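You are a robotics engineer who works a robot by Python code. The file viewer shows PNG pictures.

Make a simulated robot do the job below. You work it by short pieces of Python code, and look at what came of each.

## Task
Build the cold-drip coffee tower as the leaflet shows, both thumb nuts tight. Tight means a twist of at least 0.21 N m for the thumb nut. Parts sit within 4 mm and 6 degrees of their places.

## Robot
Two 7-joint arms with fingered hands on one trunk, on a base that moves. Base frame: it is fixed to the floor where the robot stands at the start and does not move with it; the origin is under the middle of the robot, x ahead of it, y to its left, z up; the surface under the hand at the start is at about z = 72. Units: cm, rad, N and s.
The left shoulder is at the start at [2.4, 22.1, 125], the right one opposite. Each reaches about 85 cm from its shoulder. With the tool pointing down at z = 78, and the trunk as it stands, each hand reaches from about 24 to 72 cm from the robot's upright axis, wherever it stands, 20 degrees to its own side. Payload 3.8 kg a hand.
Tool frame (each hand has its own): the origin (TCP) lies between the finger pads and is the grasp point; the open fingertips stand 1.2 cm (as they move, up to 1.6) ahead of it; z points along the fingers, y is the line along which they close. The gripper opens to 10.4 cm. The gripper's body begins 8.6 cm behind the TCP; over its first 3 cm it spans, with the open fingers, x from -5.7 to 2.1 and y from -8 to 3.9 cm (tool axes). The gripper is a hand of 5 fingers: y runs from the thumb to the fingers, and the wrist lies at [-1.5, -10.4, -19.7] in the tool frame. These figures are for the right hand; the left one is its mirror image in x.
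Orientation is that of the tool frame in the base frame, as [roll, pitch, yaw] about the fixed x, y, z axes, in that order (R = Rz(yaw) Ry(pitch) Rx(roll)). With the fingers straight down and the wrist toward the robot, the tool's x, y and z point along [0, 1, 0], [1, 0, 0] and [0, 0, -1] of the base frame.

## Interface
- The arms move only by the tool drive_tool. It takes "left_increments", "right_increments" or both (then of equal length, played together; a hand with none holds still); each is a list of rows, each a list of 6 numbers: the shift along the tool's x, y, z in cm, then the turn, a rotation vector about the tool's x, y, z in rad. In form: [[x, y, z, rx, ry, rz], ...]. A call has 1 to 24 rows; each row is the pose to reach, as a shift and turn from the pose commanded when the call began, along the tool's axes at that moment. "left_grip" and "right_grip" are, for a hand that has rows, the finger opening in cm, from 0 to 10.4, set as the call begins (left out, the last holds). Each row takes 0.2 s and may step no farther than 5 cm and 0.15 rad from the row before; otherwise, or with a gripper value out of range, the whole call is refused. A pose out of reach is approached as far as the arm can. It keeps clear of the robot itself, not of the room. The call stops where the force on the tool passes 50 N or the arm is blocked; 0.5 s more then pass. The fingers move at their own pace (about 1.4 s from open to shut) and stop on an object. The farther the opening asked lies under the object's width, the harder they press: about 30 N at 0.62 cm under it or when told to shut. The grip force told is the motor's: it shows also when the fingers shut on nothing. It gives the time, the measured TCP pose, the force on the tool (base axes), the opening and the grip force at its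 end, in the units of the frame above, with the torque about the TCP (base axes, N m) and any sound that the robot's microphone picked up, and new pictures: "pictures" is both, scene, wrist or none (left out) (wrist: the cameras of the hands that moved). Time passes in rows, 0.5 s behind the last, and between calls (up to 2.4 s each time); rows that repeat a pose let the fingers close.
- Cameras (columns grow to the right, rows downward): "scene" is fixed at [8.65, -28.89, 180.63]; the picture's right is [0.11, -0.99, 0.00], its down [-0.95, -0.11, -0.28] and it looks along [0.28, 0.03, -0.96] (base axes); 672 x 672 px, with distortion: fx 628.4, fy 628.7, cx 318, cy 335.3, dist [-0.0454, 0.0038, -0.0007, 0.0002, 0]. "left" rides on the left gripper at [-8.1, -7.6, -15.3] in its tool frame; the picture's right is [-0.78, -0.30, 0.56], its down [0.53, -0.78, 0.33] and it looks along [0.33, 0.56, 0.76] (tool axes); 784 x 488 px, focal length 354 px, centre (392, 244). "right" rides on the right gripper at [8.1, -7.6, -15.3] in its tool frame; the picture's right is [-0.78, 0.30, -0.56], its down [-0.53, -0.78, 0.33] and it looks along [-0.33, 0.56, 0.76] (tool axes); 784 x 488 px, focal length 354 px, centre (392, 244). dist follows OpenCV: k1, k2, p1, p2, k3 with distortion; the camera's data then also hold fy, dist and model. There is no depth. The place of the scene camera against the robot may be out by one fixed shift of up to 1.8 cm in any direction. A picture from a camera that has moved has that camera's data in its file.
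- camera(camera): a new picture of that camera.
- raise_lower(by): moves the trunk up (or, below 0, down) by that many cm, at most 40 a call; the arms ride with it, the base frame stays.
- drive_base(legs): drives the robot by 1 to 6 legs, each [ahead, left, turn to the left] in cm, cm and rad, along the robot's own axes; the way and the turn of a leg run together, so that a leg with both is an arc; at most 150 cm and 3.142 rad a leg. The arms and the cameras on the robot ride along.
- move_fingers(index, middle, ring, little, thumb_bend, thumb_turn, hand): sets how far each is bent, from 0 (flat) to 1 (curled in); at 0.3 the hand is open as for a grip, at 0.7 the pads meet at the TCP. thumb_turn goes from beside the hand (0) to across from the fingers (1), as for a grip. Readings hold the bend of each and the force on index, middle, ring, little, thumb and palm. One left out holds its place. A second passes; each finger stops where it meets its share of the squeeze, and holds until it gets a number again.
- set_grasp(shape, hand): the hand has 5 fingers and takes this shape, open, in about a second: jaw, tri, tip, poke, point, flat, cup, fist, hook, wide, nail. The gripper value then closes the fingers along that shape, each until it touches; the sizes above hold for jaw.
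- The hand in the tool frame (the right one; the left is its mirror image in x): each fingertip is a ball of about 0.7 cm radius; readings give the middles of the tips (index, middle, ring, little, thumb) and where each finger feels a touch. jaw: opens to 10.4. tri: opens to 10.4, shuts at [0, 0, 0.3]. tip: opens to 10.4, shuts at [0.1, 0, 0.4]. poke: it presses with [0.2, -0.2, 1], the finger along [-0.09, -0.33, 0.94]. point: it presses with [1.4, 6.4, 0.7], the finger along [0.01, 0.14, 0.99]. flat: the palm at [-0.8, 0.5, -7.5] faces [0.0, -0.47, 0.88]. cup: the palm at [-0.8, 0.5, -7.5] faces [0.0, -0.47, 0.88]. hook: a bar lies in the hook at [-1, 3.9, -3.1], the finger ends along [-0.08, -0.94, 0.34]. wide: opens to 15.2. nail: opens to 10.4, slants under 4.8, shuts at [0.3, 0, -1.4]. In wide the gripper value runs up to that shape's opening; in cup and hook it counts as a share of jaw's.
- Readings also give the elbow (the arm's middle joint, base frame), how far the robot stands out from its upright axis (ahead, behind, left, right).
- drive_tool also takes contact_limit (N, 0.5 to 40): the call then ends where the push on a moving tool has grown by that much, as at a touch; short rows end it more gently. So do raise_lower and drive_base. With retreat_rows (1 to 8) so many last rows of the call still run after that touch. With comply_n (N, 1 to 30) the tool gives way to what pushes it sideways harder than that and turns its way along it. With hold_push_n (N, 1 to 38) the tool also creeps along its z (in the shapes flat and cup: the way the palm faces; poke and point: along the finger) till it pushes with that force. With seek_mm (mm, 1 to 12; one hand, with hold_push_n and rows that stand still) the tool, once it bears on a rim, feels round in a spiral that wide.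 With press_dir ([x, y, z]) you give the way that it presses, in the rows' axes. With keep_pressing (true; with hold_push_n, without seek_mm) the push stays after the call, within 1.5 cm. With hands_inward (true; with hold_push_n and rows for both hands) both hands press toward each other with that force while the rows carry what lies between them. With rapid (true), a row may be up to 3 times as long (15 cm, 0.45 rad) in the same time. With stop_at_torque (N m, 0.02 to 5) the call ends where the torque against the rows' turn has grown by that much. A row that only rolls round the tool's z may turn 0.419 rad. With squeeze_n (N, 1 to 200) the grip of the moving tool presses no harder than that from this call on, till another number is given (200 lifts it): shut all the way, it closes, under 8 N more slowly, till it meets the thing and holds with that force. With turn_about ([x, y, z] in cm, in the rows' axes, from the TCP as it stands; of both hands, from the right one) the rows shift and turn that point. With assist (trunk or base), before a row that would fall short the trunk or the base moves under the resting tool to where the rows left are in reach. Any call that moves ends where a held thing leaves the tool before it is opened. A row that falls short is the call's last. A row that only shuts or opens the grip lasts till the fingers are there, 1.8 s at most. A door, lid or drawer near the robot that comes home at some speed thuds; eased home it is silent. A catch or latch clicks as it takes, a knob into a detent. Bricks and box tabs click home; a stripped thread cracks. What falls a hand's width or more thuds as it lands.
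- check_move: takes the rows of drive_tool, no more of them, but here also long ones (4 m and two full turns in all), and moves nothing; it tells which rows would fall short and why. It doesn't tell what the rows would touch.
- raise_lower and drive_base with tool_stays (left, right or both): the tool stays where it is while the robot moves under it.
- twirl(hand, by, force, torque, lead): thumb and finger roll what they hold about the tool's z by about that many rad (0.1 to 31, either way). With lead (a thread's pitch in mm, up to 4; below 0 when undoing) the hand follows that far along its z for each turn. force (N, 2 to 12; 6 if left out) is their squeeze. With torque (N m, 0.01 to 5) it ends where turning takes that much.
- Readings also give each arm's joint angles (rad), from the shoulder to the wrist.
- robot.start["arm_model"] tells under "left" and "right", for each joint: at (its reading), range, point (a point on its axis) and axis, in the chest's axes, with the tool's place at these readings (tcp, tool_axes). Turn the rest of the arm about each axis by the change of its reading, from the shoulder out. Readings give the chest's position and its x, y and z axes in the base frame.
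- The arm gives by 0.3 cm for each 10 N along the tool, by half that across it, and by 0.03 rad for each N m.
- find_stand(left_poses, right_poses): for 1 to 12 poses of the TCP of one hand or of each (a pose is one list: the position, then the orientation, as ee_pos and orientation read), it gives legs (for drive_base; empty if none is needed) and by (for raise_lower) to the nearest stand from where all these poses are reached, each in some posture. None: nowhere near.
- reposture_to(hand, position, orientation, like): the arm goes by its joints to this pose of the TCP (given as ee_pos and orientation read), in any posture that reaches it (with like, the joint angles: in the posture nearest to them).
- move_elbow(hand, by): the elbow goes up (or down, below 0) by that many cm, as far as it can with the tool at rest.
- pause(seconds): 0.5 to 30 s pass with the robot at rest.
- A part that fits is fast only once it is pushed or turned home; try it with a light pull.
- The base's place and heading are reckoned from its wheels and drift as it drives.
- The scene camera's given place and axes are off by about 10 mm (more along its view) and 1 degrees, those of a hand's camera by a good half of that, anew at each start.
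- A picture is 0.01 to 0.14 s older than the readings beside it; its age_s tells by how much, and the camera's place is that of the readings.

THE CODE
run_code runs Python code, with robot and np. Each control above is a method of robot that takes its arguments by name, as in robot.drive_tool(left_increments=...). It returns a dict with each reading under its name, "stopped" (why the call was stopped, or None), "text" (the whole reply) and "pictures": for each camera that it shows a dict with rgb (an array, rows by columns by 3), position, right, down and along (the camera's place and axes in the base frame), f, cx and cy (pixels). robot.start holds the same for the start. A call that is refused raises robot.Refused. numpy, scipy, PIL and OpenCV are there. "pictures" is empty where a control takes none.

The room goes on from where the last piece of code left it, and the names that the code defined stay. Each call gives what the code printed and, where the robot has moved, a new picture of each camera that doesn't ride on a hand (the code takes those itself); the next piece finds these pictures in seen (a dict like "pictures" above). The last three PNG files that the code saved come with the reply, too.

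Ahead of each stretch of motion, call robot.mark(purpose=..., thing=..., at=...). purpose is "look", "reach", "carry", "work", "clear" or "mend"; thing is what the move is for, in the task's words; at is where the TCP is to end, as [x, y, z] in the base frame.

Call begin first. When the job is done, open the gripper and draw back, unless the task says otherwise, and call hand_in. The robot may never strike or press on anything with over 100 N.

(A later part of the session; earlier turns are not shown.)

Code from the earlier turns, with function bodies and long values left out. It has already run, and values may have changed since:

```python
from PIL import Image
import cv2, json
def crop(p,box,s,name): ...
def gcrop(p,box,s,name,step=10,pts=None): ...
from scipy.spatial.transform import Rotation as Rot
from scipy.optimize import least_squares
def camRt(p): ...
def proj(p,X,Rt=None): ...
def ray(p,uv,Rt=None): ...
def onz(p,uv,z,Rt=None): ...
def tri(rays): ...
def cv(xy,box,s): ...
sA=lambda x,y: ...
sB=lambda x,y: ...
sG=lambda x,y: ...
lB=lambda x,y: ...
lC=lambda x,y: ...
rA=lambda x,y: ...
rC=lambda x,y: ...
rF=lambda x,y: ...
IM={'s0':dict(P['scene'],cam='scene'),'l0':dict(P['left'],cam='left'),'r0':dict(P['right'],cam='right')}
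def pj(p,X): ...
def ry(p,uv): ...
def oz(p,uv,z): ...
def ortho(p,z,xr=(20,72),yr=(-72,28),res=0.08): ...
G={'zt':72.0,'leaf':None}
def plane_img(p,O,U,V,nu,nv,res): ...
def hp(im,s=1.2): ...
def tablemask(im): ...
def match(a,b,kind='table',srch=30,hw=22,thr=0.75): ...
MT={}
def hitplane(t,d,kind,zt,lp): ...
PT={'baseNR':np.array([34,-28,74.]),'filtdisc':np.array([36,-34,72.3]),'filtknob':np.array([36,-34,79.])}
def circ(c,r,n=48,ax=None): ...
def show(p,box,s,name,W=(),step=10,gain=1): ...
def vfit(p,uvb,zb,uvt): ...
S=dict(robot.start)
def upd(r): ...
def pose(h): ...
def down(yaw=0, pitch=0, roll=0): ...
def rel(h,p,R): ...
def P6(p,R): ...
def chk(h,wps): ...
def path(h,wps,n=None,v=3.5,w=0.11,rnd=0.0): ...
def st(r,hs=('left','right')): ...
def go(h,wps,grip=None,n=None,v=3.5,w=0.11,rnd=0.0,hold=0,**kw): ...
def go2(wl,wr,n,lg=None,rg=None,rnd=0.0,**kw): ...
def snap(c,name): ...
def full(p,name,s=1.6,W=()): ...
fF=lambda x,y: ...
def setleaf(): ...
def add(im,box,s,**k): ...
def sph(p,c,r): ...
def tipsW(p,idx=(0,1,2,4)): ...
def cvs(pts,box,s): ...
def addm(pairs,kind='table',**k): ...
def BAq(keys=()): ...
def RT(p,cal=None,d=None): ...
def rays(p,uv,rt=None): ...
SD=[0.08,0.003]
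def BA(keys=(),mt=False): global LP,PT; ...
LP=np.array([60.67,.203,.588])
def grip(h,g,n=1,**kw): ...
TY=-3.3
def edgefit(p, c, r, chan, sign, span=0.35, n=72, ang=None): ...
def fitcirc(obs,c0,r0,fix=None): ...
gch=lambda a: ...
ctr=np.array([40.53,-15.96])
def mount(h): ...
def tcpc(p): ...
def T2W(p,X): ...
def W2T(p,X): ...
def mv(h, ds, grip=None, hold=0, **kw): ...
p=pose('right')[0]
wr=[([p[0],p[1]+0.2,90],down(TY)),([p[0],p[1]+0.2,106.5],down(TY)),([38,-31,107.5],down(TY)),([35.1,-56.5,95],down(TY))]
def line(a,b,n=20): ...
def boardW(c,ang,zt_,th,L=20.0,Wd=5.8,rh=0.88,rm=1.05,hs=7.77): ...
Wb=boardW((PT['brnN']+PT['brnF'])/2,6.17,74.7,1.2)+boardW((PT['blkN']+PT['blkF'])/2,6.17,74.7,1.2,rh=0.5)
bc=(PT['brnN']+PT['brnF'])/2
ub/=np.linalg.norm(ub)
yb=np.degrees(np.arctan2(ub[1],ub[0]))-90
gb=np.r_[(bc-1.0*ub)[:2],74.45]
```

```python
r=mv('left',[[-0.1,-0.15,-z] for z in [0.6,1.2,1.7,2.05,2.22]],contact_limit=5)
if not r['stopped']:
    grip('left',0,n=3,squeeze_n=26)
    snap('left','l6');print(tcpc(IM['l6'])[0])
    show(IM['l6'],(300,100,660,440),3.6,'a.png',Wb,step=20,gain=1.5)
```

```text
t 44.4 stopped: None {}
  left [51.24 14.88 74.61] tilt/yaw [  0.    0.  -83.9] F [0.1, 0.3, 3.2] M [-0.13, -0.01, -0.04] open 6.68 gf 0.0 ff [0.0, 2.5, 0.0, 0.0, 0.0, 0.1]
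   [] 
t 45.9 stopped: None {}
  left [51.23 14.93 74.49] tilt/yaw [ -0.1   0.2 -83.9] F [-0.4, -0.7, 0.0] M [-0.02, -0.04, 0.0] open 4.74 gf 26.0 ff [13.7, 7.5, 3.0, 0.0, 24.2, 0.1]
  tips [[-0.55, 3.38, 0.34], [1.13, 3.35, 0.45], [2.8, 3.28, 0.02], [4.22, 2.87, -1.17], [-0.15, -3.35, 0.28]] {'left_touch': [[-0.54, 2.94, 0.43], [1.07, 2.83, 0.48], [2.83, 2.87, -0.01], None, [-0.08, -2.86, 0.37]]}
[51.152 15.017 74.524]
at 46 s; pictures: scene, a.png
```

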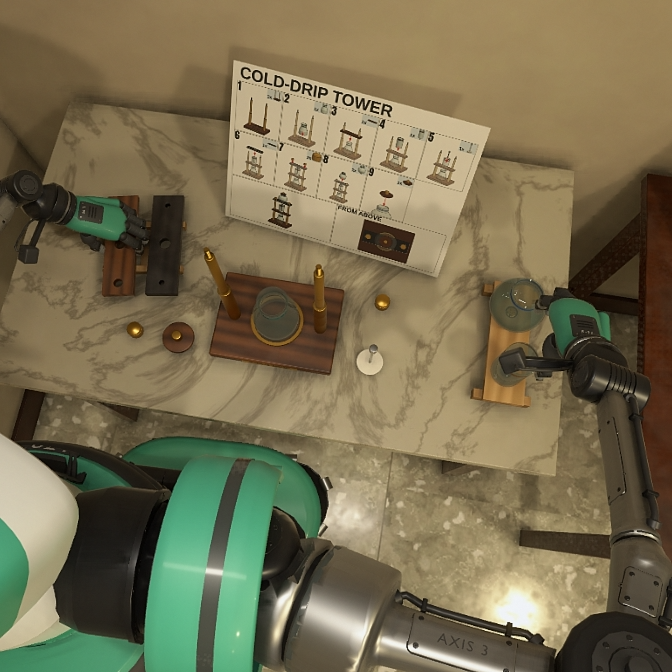

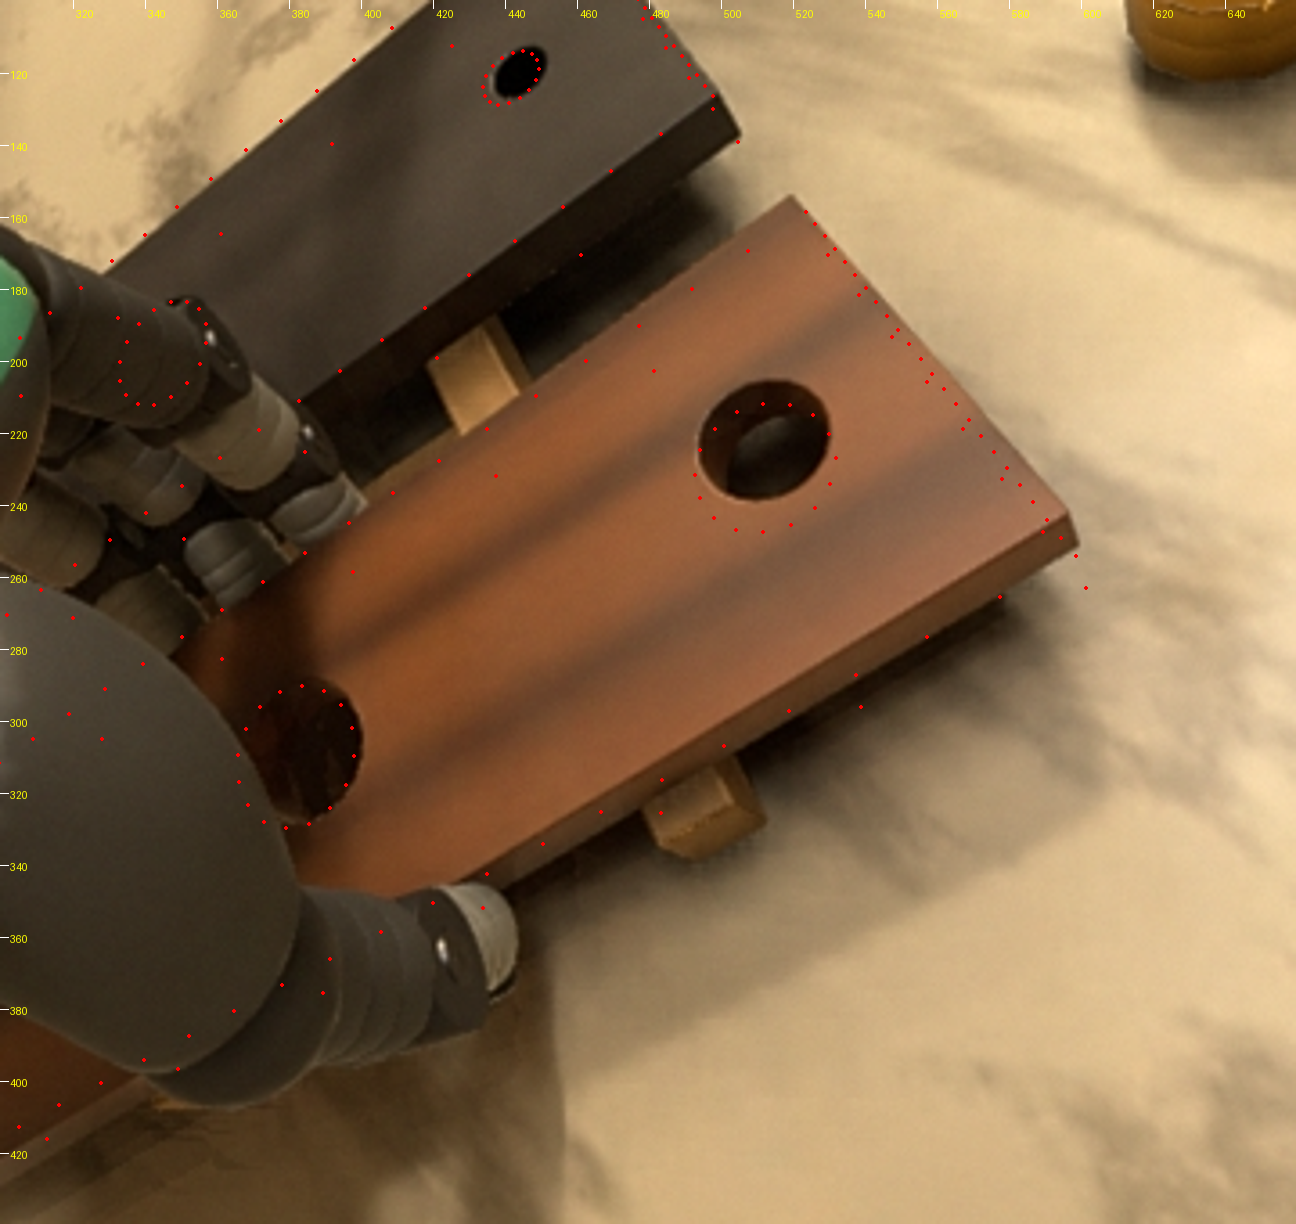

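```python
robot.mark(purpose='carry',thing='brown shelf board',at=[40.5,-17.0,87.4])
wl=[([51.2,15,79.5],down(yb)),([49,11,100],down(-55)),([46,3,106.5],down(-25)),([40.5,-17,106.5],down(TY+2.0))]
c=chk('left',wl+[([40.5,-17,87],down(TY+2))])
if 'every row' in c['text']:
    r=go('left',wl,n=24,rnd=0.6)
    snap('left','l7');print(tcpc(IM['l7'])[0],S['left_elbow'],S['left_joint angles'])
    full(IM['l7'],'a.png')
```

```text
every row is in reach
left fingertips at the last pose, as now bent (base frame): [[43.8, -17.5, 86.7], [43.8, -15.8, 86.7], [43.9, -14.2, 87.1], [43.5, -12.8, 88.3], [37.1, -17.0, 86.8]]
t 51.1 stopped: None {}
  left [ 40.52 -16.9  106.58] tilt/yaw [-0.3 -0.3 -1.3] F [0.3, 0.1, -0.6] M [-0.01, 0.01, 0.0] open 4.57 gf 25.6 ff [14.3, 8.3, 3.4, 0.0, 26.0, 0.0]
[ 40.369 -16.956 106.569] [30.12, 16.92, 117.44] [1.299, -0.089, -1.314, 1.656, 0.586, -1.84, 1.44]
at 51 s; pictures: scene, a.png
```

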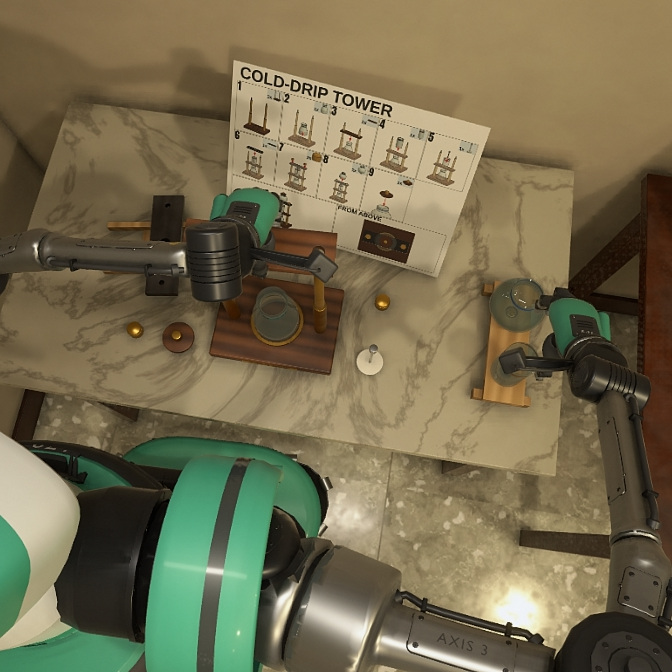

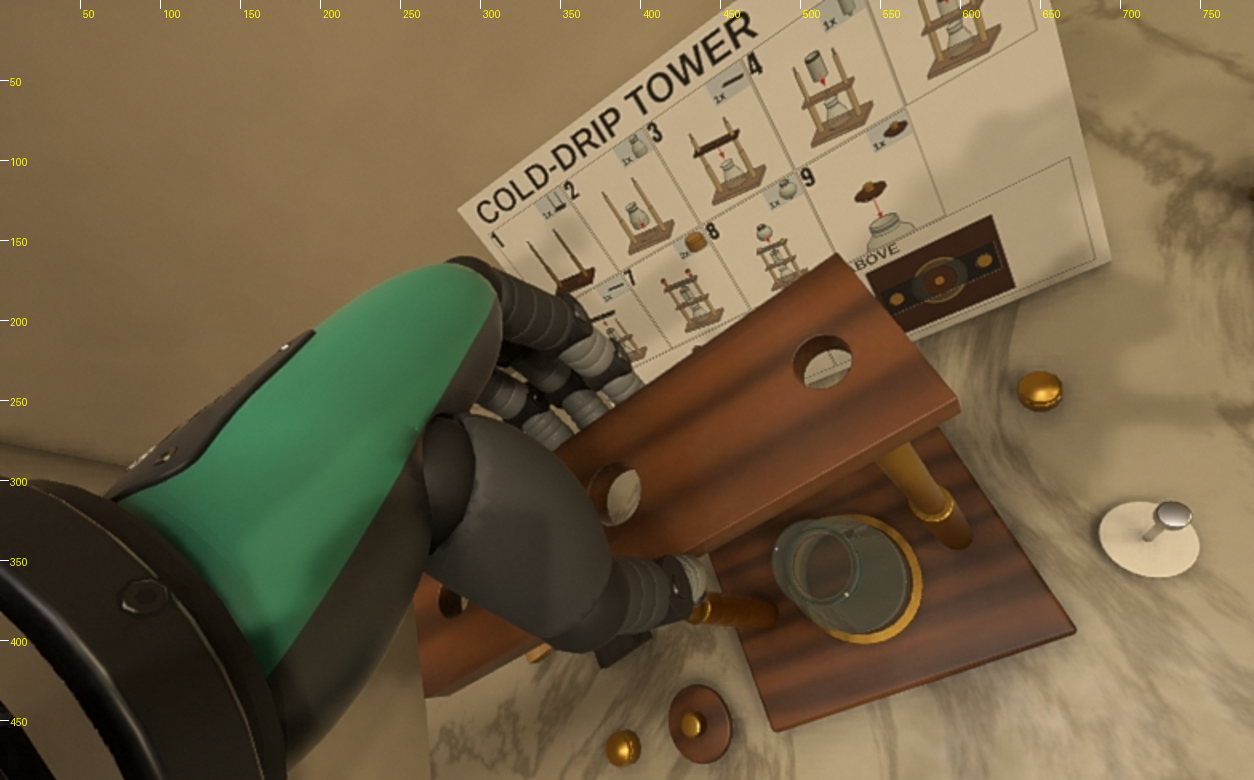

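```python
IM['s4']=dict(seen['scene'],cam='scene')
def edges_board(rh,th=1.05,L=19.95,Wd=5.76,rm=1.04,hs=7.76):
    E={}
    def ln(a,b,n): 
        P_=np.linspace(a,b,n+2)[1:-1];d=np.array(b,float)-a;return P_,np.tile(d/np.linalg.norm(d),(n,1))
    def ci(c,r,n=32):
        a=np.linspace(0,2*np.pi,n,endpoint=False);return np.array(c)+r*np.c_[np.cos(a),np.sin(a),0*a],np.c_[-np.sin(a),np.cos(a),0*a]
    for nm,z in [('t',0),('b',-th)]:
        E['p'+nm]=ln([-L/2,Wd/2,z],[L/2,Wd/2,z],80);E['m'+nm]=ln([-L/2,-Wd/2,z],[L/2,-Wd/2,z],80)
        E['N'+nm]=ln([-L/2,-Wd/2,z],[-L/2,Wd/2,z],24);E['F'+nm]=ln([L/2,-Wd/2,z],[L/2,Wd/2,z],24)
    E['hN']=ci([-hs,0,0],rh);E['hF']=ci([hs,0,0],rh);E['hM']=ci([0,0,0],rm)
    return E
def fitobj(views,t,R,spans=(6,3,2),draw=None,lock=None):
    # views: list of (image name, points, tangents, mask function)
    for span in spans:
        ob=[]
        for i,Pn,Tn,mask in views:
            p=IM[i];g=np.log(cv2.GaussianBlur(p['rgb'].astype(np.float32),(0,0),0.6)+15)
            uv=pj(p,t+R.apply(Pn));tg=pj(p,t+R.apply(Pn+0.01*Tn))-uv;nr=np.c_[-tg[:,1],tg[:,0]];nr/=np.linalg.norm(nr,axis=1)[:,None]
            s=np.arange(-span-1,span+1.01,0.125);Q=(uv[:,None]+s[None,:,None]*nr[:,None]-.5).astype(np.float32)
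            v=np.exp(cv2.remap(g,Q[...,0],Q[...,1],cv2.INTER_CUBIC))
            d=np.linalg.norm(v[:,8:]-v[:,:-8],axis=2);ss=s[4:-4];k=d.argmax(1);m=d.max(1)
            ok=mask(uv)&(m>5)&(k>1)&(k<len(ss)-2)&(uv>3).all(1)&(uv[:,0]<g.shape[1]-3)&(uv[:,1]<g.shape[0]-3)
            ob.append((i,Pn[ok],uv[ok]+ss[k[ok],None]*nr[ok],nr[ok]))
        rt={i:RT(IM[i]) for i,*_ in ob}
        def f(x):
            Rx=Rot.from_rotvec(x[3:])*R
            e=[((proj(IM[i],t+x[:3]+Rx.apply(Pn),rt[i])-q)*nr).sum(1) for i,Pn,q,nr in ob if len(Pn)]
            if lock is not None: e.append(np.tile(x*lock,10))
            return np.concatenate(e)
        s=least_squares(f,np.zeros(6),loss='cauchy',f_scale=0.5);t=t+s.x[:3];R=Rot.from_rotvec(s.x[3:])*R
    print('n',[len(o[1]) for o in ob],'med px',np.median(np.abs(s.fun)).round(2),'t',t,'rpy',R.as_euler('xyz',degrees=True).round(2))
    return t,R
def polymask(*polys):
    def m(uv): return np.array([all(cv2.pointPolygonTest(np.array(P_,np.float32),(float(a),float(b)),False)<0 for P_ in polys) for a,b in uv])
    return m
LH=[(0,290),(200,200),(270,150),(320,160),(385,185),(412,240),(352,282),(378,315),(388,342),(450,338),(452,385),(425,400),(365,415),(310,396),(262,355),(170,488),(0,488)]
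def view(i,E,keys,mask): return (i,np.vstack([E[k][0] for k in keys]),np.vstack([E[k][1] for k in keys]),mask)
EB=edges_board(0.87);keysL=['mt','pt','pb','Nt','Ft','hN','hM','hF']
# check the model on the board at rest
t,R=fitobj([view('l5',EB,keysL,polymask(LH))],bc.copy(),Rot.from_euler('z',yb+90,degrees=True));print(bc,yb+90)
t6,R6=fitobj([view('l6',EB,keysL,polymask(LH))],bc.copy(),Rot.from_euler('z',yb+92.3,degrees=True),spans=(8,5,3,2))
def carry(pa,pb,t,R):
    Ra,ta=RT(pa);Rb,tb=RT(pb);D=Rot.from_matrix(Rb@Ra.T);return D.apply(t-ta)+tb,D*R
addm([('s1','l7'),('r0','l7'),('s1','r12'),('r0','r12')]);addm([('s1','l7'),('r0','l7'),('s1','r12')],'leaf');print();BA(('postLtop','postRsh2','postLsh2'))
t7,R7=carry(IM['l6'],IM['l7'],t6,R6)
t7,R7=fitobj([view('l7',EB,keysL,polymask(LH))],t7,R7,spans=(8,5,3,2))
def objW(E,t,R,keys=None): return [t+R.apply(E[k][0][::2]) for k in (keys or E)]
pL=(PT['postLtop']+PT['postLsh2'])[:2]/2;pR=PT['postRsh2'][:2]
def postW(): return [circ([*q,z],r,20) for q in (pL,pR) for z,r in [(74.15,1.08),(86.55,1.08),(100.28,0.78),(102.68,0.38)]]
show(IM['l7'],(250,140,640,450),3.4,'a.png',objW(EB,t7,R7,keysL)+postW(),step=20,gain=1.5)
show(IM['s4'],(170,190,360,350),6,'b.png',objW(EB,t7,R7,['mt','pt','Nt','Ft','hN','hF'])+postW(),step=20,gain=1.5)
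print('holes',t7+R7.apply([7.76,0,-1]),t7+R7.apply([-7.76,0,-1]),'posts',pL,pR)
```

```text
n [228] med px 0.25 t [52.231 15.101 74.703] rpy [1.06 0.22 6.23]
[52.256 15.13  74.683] 6.253864770937113
n [225] med px 0.25 t [52.101 15.117 74.689] rpy [0.9  0.3  8.58]
s1 l7 table 38; r0 l7 table 26; s1 r12 table 50; r0 r12 table 65; s1 l7 leaf 168; r0 l7 leaf 72; s1 r12 leaf 14; 
l0 [ 0.01  0.03 -0.03] [-0.8 -1.8  0.2]
l1 [-0.09 -0.05 -0.02] [-0.5 -0.6 -1.2]
l2 [-0.01 -0.01  0.03] [1.7 1.1 0.6]
l3 [-0.    0.18 -0.02] [ 1.6  0.3 -0.8]
l4 [0.01 0.05 0.13] [ 0.9 -0.4  0.4]
l7 [ 0.09 -0.   -0.11] [ 0.3 -1.3  0.4]
r0 [-0.01 -0.03  0.04] [-1.3 -1.6 -1. ]
r1 [-0.11 -0.02 -0.07] [-0.4 -1.1 -0.4]
r12 [-0.09 -0.09 -0.  ] [-1.3  2.6 -1. ]
r2 [ 0.01  0.09 -0.06] [ 2.8 -0.7  0.8]
r3 [0.06 0.03 0.13] [ 0.7 -0.3  0.3]
r8 [ 0.05 -0.07  0.04] [-0.5 -0.4 -0.4]
r9 [ 0.07 -0.04 -0.02] [1.  1.7 0.5]
{'scene': array([-0.834,  0.437, -0.993, -0.001, -0.009,  0.008]), 'left': array([-0.607,  0.533, -0.027, -0.005,  0.003,  0.001]), 'right': array([ 0.05 , -0.209,  0.42 , -0.002, -0.008,  0.006])} 71.86716844869613
sd [0.096 0.084 0.129 0.001 0.001 0.001 0.052 0.048 0.091 0.001 0.001 0.002 0.05  0.05  0.098 0.002 0.001 0.002 0.088]
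tips [ 0.  -0.3  1.8  0.3  1.5 -0.1 -0.7  0.7 -2.2 -0.9 -0.6 -0.1 -0.8 -0.2 -0.9 -1.9  0.1 -1.1 -0.1 -1.1 -0.2  0.8  1.3  1.5  1.   1.4  0.9 -1.7 -0.1
 -1.1 -0.4 -0.5 -0.4  0.1 -0.8]
bad: [(('r0', 'l7', 'table'), 1.21), ('postLsh1', 1.0)]
postLtop [ 40.947  -8.215 102.689] [0.056 0.053 0.094]
postRsh2 [ 40.087 -23.717 100.288] [0.081 0.058 0.096]
postLsh2 [ 40.939  -8.233 100.294] [0.056 0.053 0.093]
n [230] med px 0.21 t [ 40.484 -15.982 106.601] rpy [-0.15 -0.23 89.88]
holes [ 40.502  -8.218 105.631] [ 40.471 -23.738 105.57 ] posts [40.943 -8.224] [ 40.087 -23.717]
at 51 s; pictures: a.png, b.png
```

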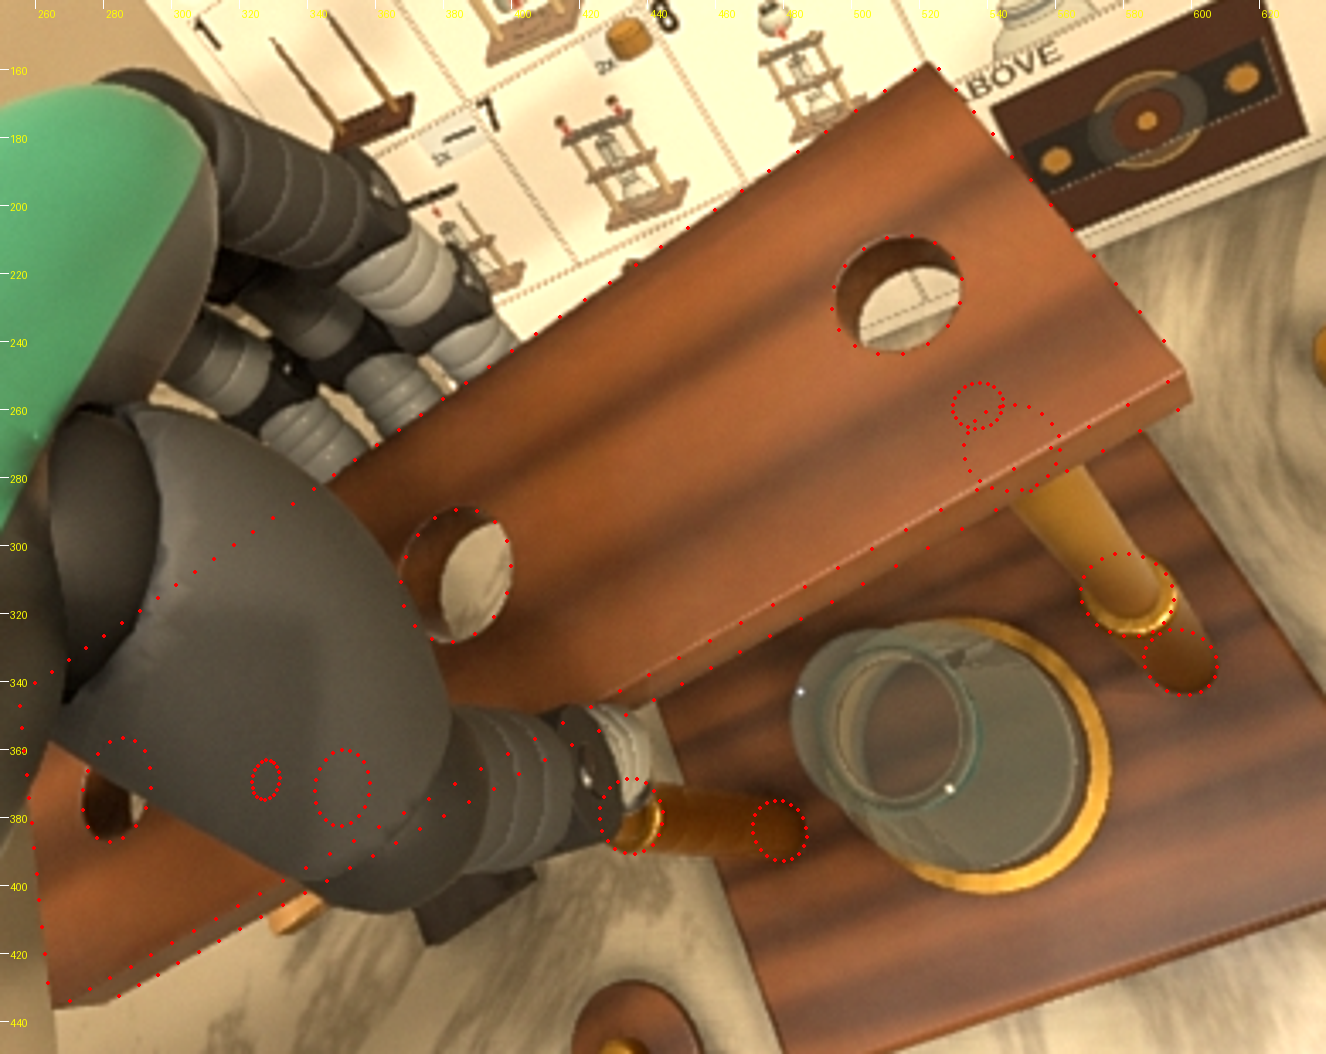

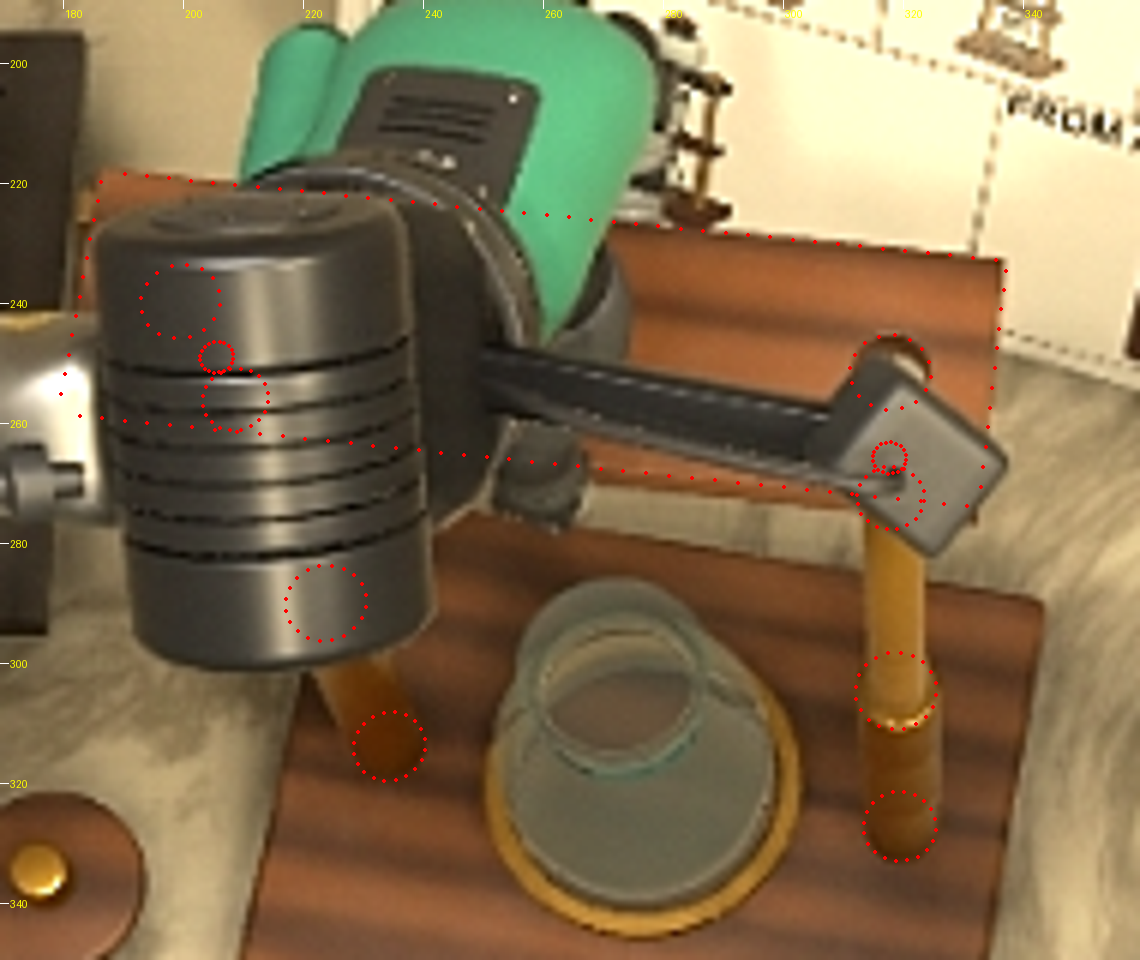

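```python
def align(h,p,t,R,tgt,yaw,dzs,level=(0,0),first=2):
    # rows that take the held thing (pose t,R in picture p) to xy tgt, given yaw, level
    Rt=Rot.from_euler('xyz',[level[0],level[1],yaw],degrees=True);D=Rt*R.inv();tc=tcpc(p)[0]
    sh=np.r_[tgt[:2],t[2]]+D.apply(tc-t)-tc;rv=D.as_rotvec();print('shift',sh,'turn',np.degrees(rv))
    return [np.r_[sh*min(1,(k+1)/first)+[0,0,-z],rv*min(1,(k+1)/first)] for k,z in enumerate(dzs)]
mid=(pL+pR)/2;YB=np.degrees(np.arctan2(*(pL-pR)[::-1]));print(mid,YB)
ds=align('left',IM['l7'],t7,R7,mid,YB,[0.4,1.0,1.7,2.4,3.0,3.6,4.2,4.6],level=(0.7,0.1),first=3)
r=mv('left',ds,contact_limit=4)
snap('left','l8');snap('scene','s5')
t8,R8=fitobj([view('l8',EB,keysL,polymask(LH))],*carry(IM['l7'],IM['l8'],t7,R7),spans=(3,2))
show(IM['l8'],(440,170,620,350),6,'a.png',objW(EB,t8,R8,keysL)+postW(),step=20,gain=1.5)
show(IM['l8'],(250,330,370,450),7,'b.png',objW(EB,t8,R8,keysL)+postW(),step=20,gain=2)
print('holes',t8+R8.apply([7.76,0,-1]),t8+R8.apply([-7.76,0,-1]),'posts',pL,pR)
```

```text
[ 40.515 -15.97 ] 86.83773858917351
shift [-0.023  0.014  0.006] turn [-0.301  0.864 -3.045]
t 53.4 stopped: None {}
  left [ 40.51 -16.88 101.95] tilt/yaw [-0.5  0.5 -4.2] F [0.4, 0.5, -2.0] M [-0.04, -0.05, 0.04] open 4.56 gf 26.1 ff [14.5, 8.3, 3.3, 0.1, 26.1, 0.1]
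   [] 
n [226] med px 0.22 t [ 40.372 -15.91  102.141] rpy [ 0.91 -0.01 87.03]
holes [ 40.758  -8.16  101.142] [ 39.955 -23.659 101.141] posts [40.943 -8.224] [ 40.087 -23.717]
at 53 s; pictures: scene, a.png, b.png
```

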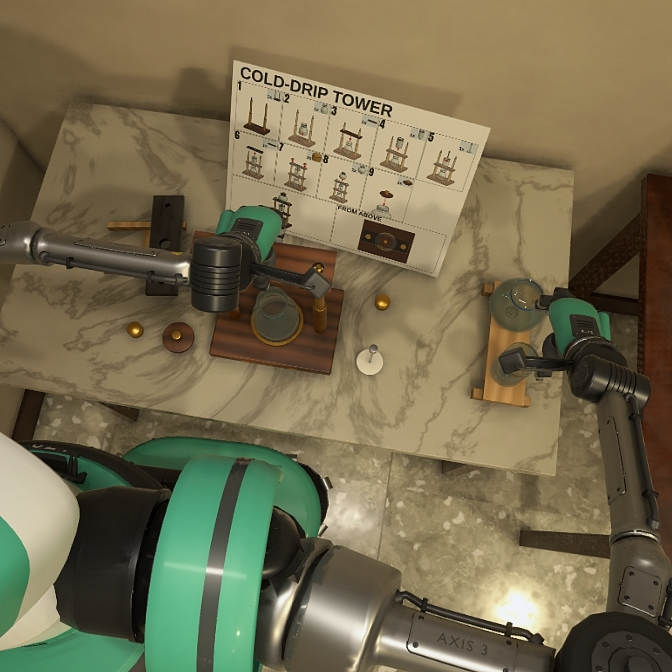

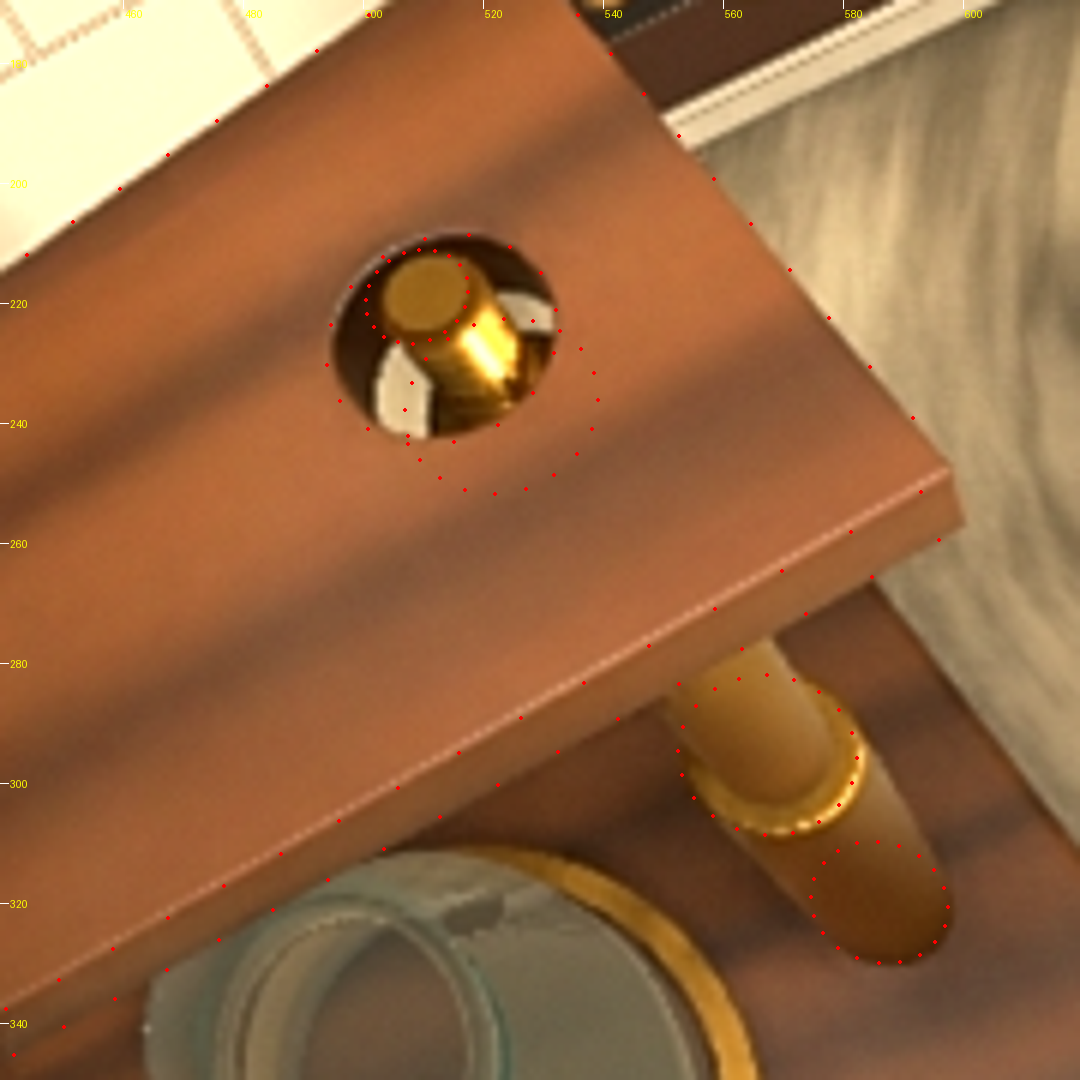

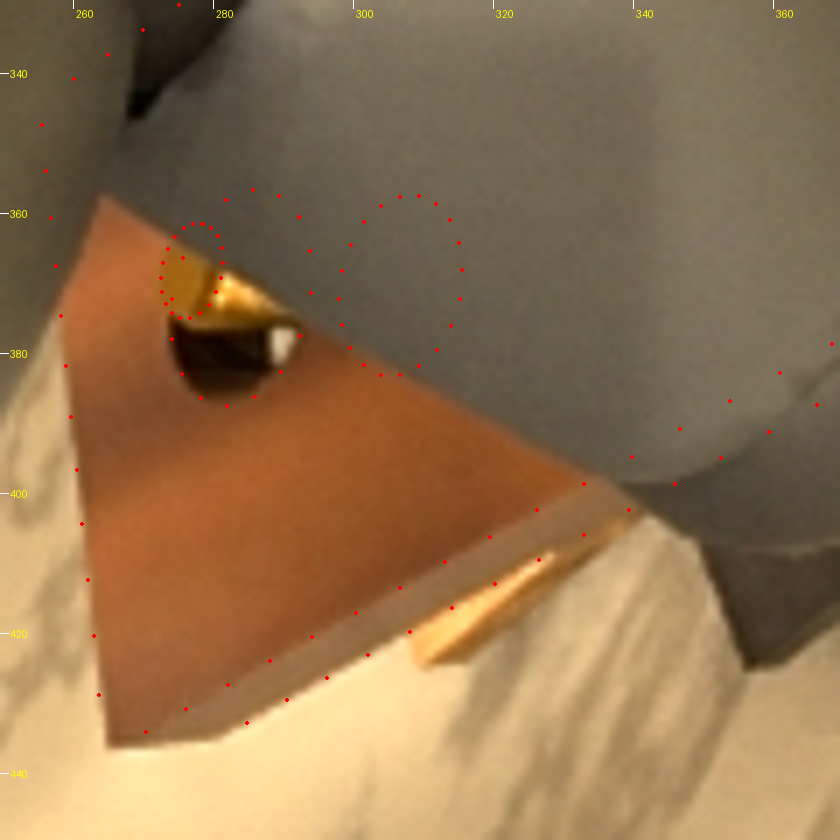

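```python
def refine(n,refs=('s1',),pts=()):
    ms=[]
    for a in refs:
        for kind in ['table','leaf']:
            m=match(a,n,kind,srch=12,thr=0.8)
            if len(m): t,d=rays(IM[a],m[:,:2]);W=hitplane(t,d,kind,G['zt'],LP);k=max(1,len(m)//40);ms.append((W[::k],m[::k,2:]))
    ms+=[(np.array([X]*3),np.array([uv]*3)) for X,uv in pts]
    p=IM[n]
    f=lambda d:np.concatenate([(proj(p,W,RT(p,None,d))-uv).ravel()/0.6 for W,uv in ms]+[d/np.repeat(SD,3)])
    s=least_squares(f,np.zeros(6),loss='soft_l1',x_scale=[1,1,1,.01,.01,.01]);p['d']=s.x
    print('refine',n,[len(W) for W,_ in ms],s.x[:3].round(2),(s.x[3:]*1e3).round(1),'med',np.median(np.abs(s.fun)).round(2))
refine('l8',('s1','l7'))
t8,R8=fitobj([view('l8',EB,keysL,polymask(LH))],*carry(IM['l7'],IM['l8'],t7,R7),spans=(3,2))
sR=oz(IM['l8'],cv((425,293),(440,170),6),102.68);sL=oz(IM['l8'],cv((186,274),(250,330),7),102.68)
print('holes',t8+R8.apply([7.76,0,-1]),t8+R8.apply([-7.76,0,-1]),'studs',sL,sR,'posts',pL,pR)
```

```text
refine l8 [25, 40, 42, 48] [ 0.08  0.   -0.07] [ 0.6 -1.2 -0.3] med 0.1
n [226] med px 0.22 t [ 40.448 -15.91  102.072] rpy [ 0.85 -0.04 87.01]
holes [ 40.838  -8.159 101.077] [ 40.029 -23.658 101.066] studs [ 40.986  -8.223 102.68 ] [ 40.101 -23.779 102.68 ] posts [40.943 -8.224] [ 40.087 -23.717]
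at 53 s; pictures: none, as the robot has not moved
```

```python
ds=align('left',IM['l8'],t8,R8,t8[:2]+[0.10,-0.075],87.01-0.22,[0.15,0.35,0.55,0.75,0.95,1.2,1.5,1.9,2.4,3.0],level=(0.85,-0.04),first=2)
r=mv('left',ds,contact_limit=4)
snap('left','l9')
t9,R9=fitobj([view('l9',EB,keysL,polymask(LH))],*carry(IM['l8'],IM['l9'],t8,R8),spans=(3,2))
show(IM['l9'],(440,120,620,300),6,'a.png',objW(EB,t9,R9,keysL)+postW(),step=20,gain=1.5)
```

```text
shift [ 0.096 -0.075  0.   ] turn [-0.002  0.004 -0.224]
t 55.9 stopped: None {}
  left [ 40.49 -17.13  98.92] tilt/yaw [-0.3  0.5 -4.2] F [-0.4, -0.3, -0.6] M [-0.02, 0.01, -0.01] open 4.56 gf 25.8 ff [14.1, 8.3, 3.3, 0.1, 26.2, 0.0]
   [] 
n [227] med px 0.23 t [ 40.44  -15.978  99.022] rpy [ 1.02  0.14 86.9 ]
at 56 s; pictures: scene, a.png
```

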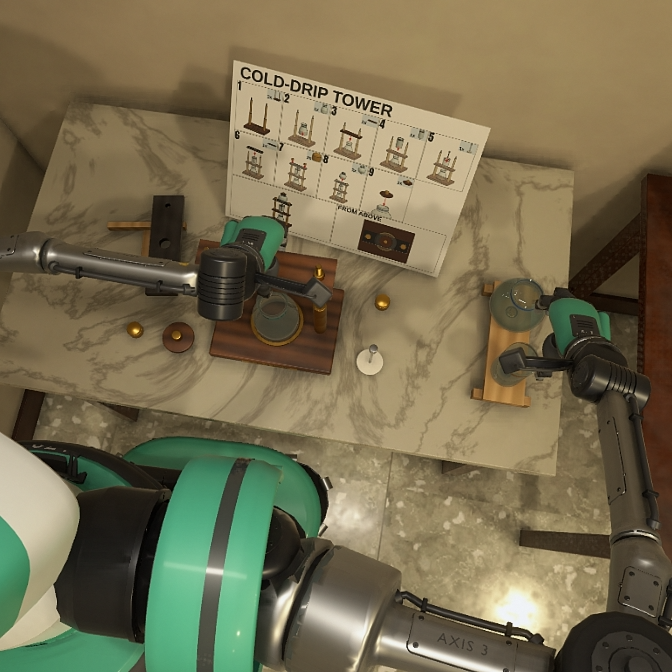

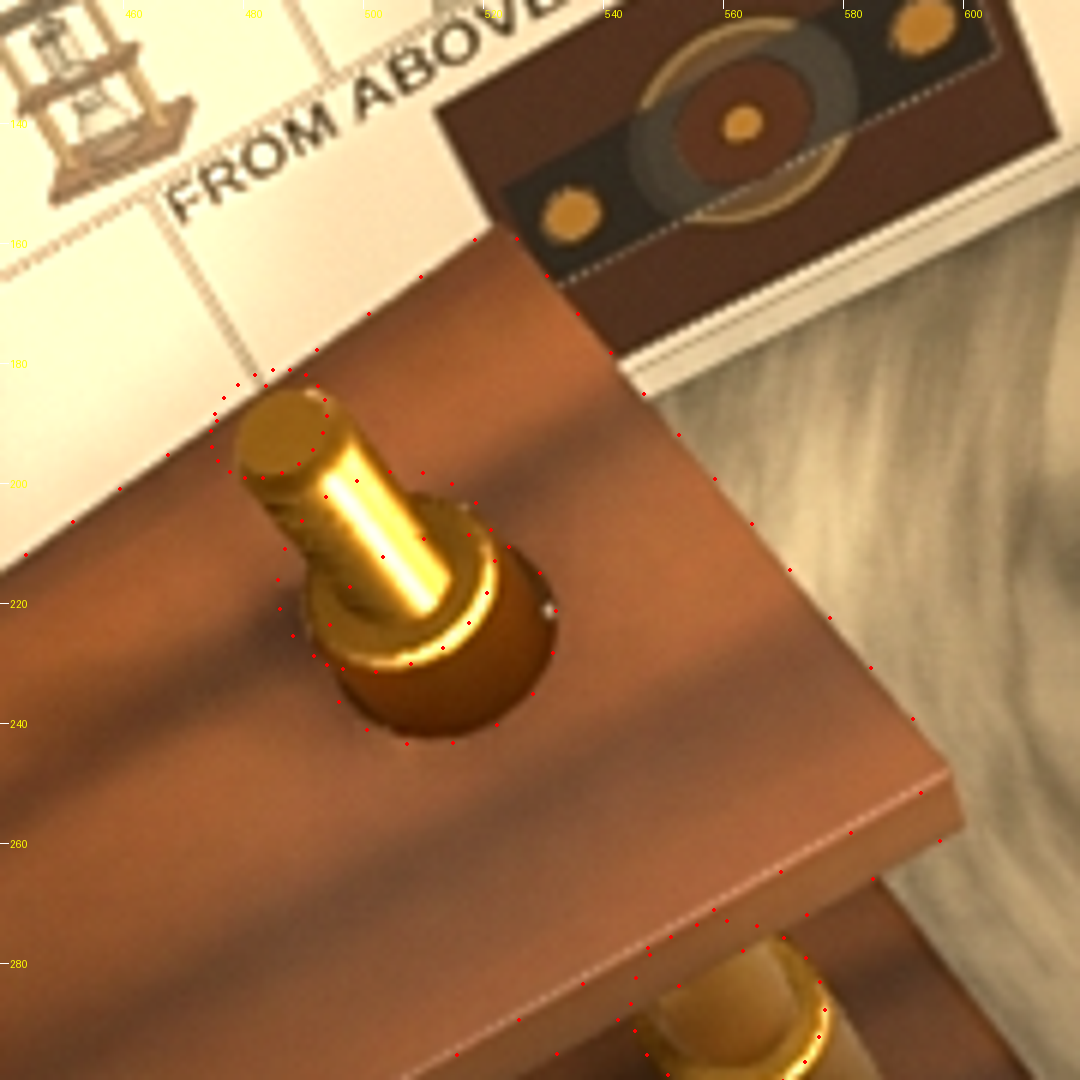

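```python
r=mv('left',[[0.03*min(1,z/3),0,-z] for z in [0.8,2,3.5,5,6.5,8,9.3,10.2,10.7,11.0,11.2,11.4,11.6,11.8,12.0]],contact_limit=5)
snap('left','l10')
t10,R10=fitobj([view('l10',EB,['pt','pb','Nt','Ft','hM','mt'],polymask(LH))],*carry(IM['l9'],IM['l10'],t9,R9),spans=(4,2))
full(IM['l10'],'a.png',W=postW())
```

```text
t 61.7 stopped: stopped in row 14 (left hand): the force on the tool changed by as much as was asked; the commanded pose now lies on the row's line, as far along as the tool got {}
  left [ 40.48 -17.08  87.94] tilt/yaw [-0.3  0.4 -4.2] F [-0.4, 0.5, 1.6] M [-0.01, -0.02, 0.01] open 4.58 gf 25.8 ff [13.9, 8.6, 3.5, 0.1, 26.0, 0.0]
   ["stopped in row 14 (left hand): the force on the tool changed by as much as was asked; the commanded pose now lies on the row's line, as far along as the tool got"] 
n [174] med px 0.17 t [ 40.445 -15.95   88.166] rpy [ 1.15  0.32 86.54]
at 62 s; pictures: scene, a.png
```

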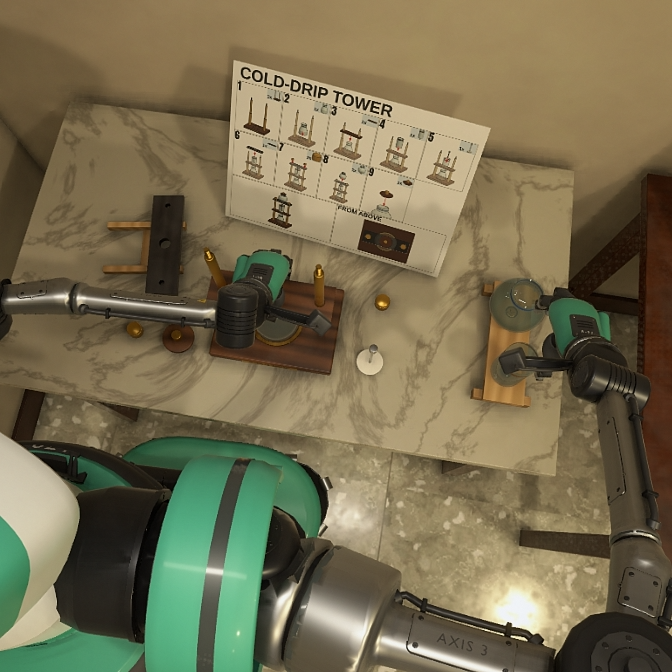

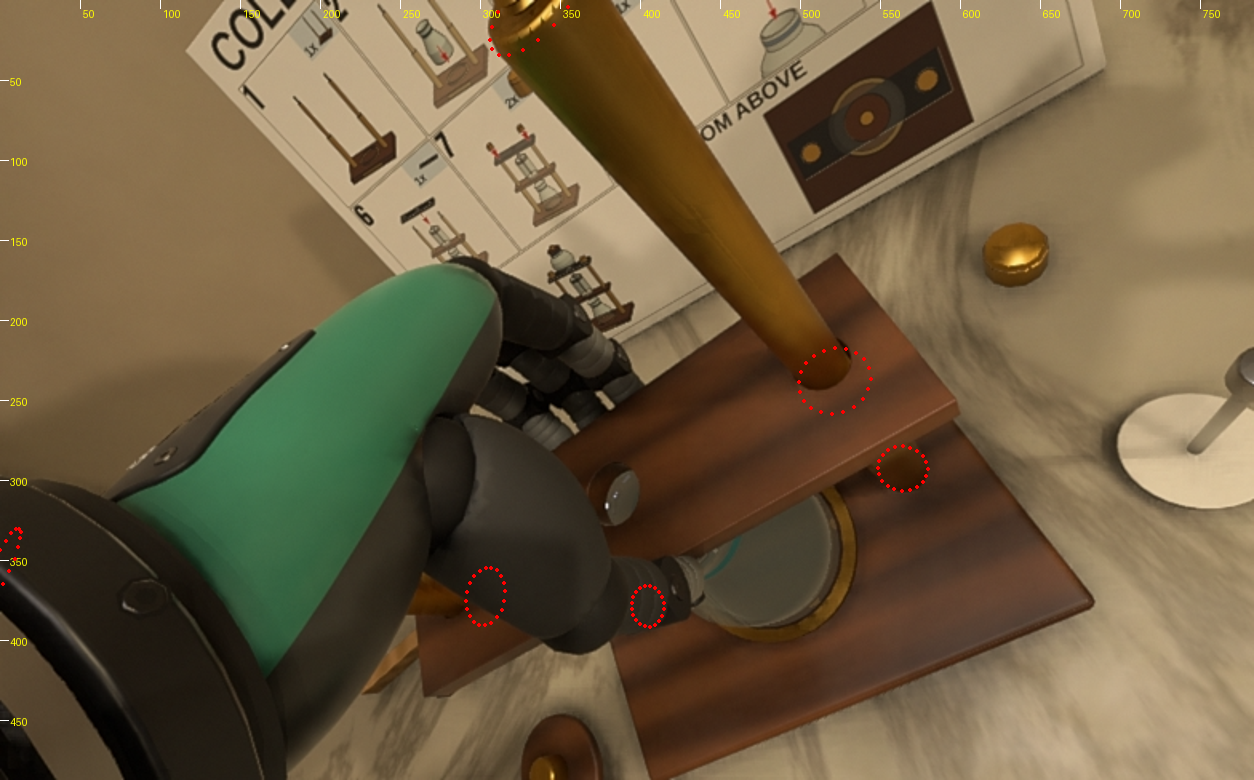

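```python
def sh(z): return [circ([*q,z],1.1,24) for q in (pL,pR)]
ims=[]
for n,box in [('r9',(215,180,300,265)),('l8',(530,255,615,340)),('l1',(490,80,575,165))]:
    row=[]
    for z in [86.55,87.05]:
        show(IM[n],box,6,'t.png',sh(z),step=20,gain=1.5);row.append(np.array(Image.open('t.png')))
    ims.append(np.vstack(row))
Image.fromarray(np.hstack(ims)).save('a.png')
import os;os.remove('t.png')
```

```text
at 62 s; pictures: a.png
```

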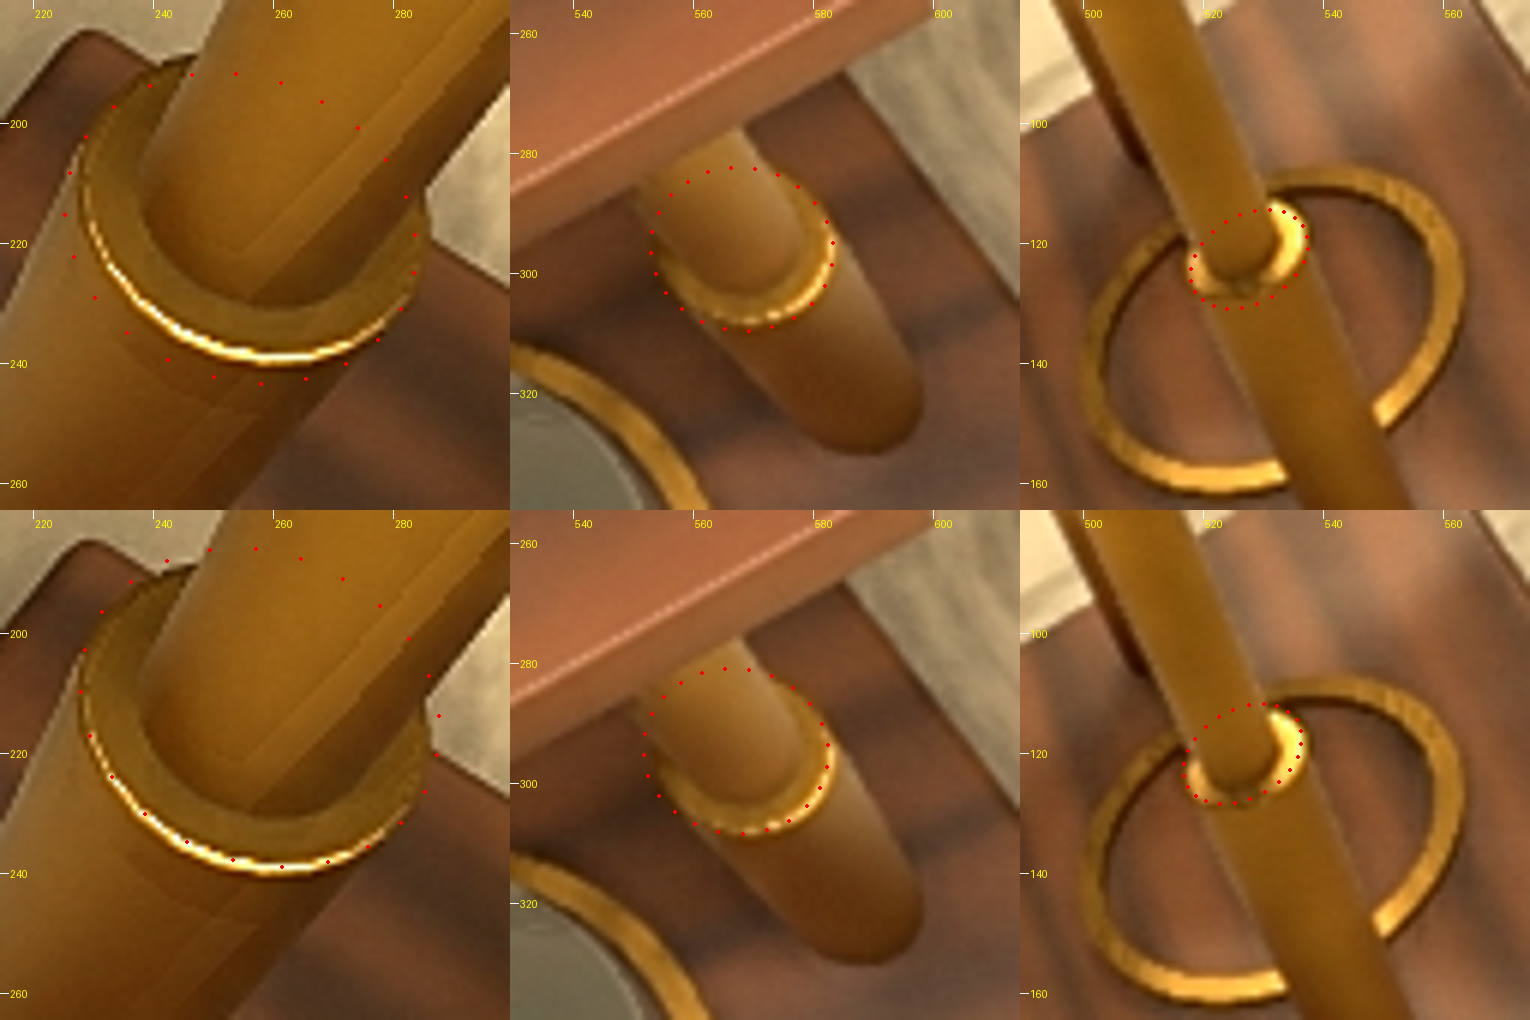

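```python
kc=(PT['blkN']+PT['blkF'])/2; uk=(PT['blkF']-PT['blkN']);uk/=np.linalg.norm(uk); yk=np.degrees(np.arctan2(uk[1],uk[0]))-90
gk=np.r_[(kc-1.0*uk)[:2],74.5];print(gk,yk)
robot.mark(purpose='clear',thing='brown shelf board',at=[float(gk[0]),float(gk[1]),86.0])
grip('left',7.6)
p=pose('left')[0]
wl=[([p[0],p[1],106.5],down(-4)),([46,0,106.5],down(-45)),(gk+[0,0,11.5],down(yk))]
c=chk('left',wl)
if 'every row' in c['text']:
    go('left',wl,n=24,rnd=0.4)
    snap('left','l11');full(IM['l11'],'a.png',W=postW())
show(IM['r12'],(230,190,410,400),6,'b.png',step=20,gain=1.4)
```

```text
[52.176  6.65  74.5  ] -83.83758800443532
t 63.0 stopped: None {}
  left [ 40.47 -17.02  87.68] tilt/yaw [-0.3  0.5 -4.2] F [-0.5, 0.2, -0.5] M [0.01, -0.01, -0.02] open 7.78 gf 0.2 ff [0.0, 0.1, 0.0, 0.1, 0.0, 0.0]
  tips [[-0.53, 4.52, 0.31], [1.07, 4.68, 0.37], [2.82, 4.63, -0.05], [4.25, 4.48, -1.28], [0.01, -4.57, 0.34]] {}
every row is in reach
left fingertips at the last pose, as now bent (base frame): [[52.2, 2.1, 85.7], [53.9, 2.3, 85.7], [55.6, 2.4, 86.1], [56.9, 2.6, 87.4], [51.8, 11.2, 85.8]]
t 68.3 stopped: None {}
  left [52.24  6.65 86.18] tilt/yaw [ -0.4  -0.1 -83.9] F [0.1, 0.0, -0.5] M [-0.01, 0.0, -0.03] open 7.77 gf 0.1 ff [0.0, 0.0, 0.1, 0.0, 0.0, 0.1]
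at 68 s; pictures: scene, a.png, b.png
```

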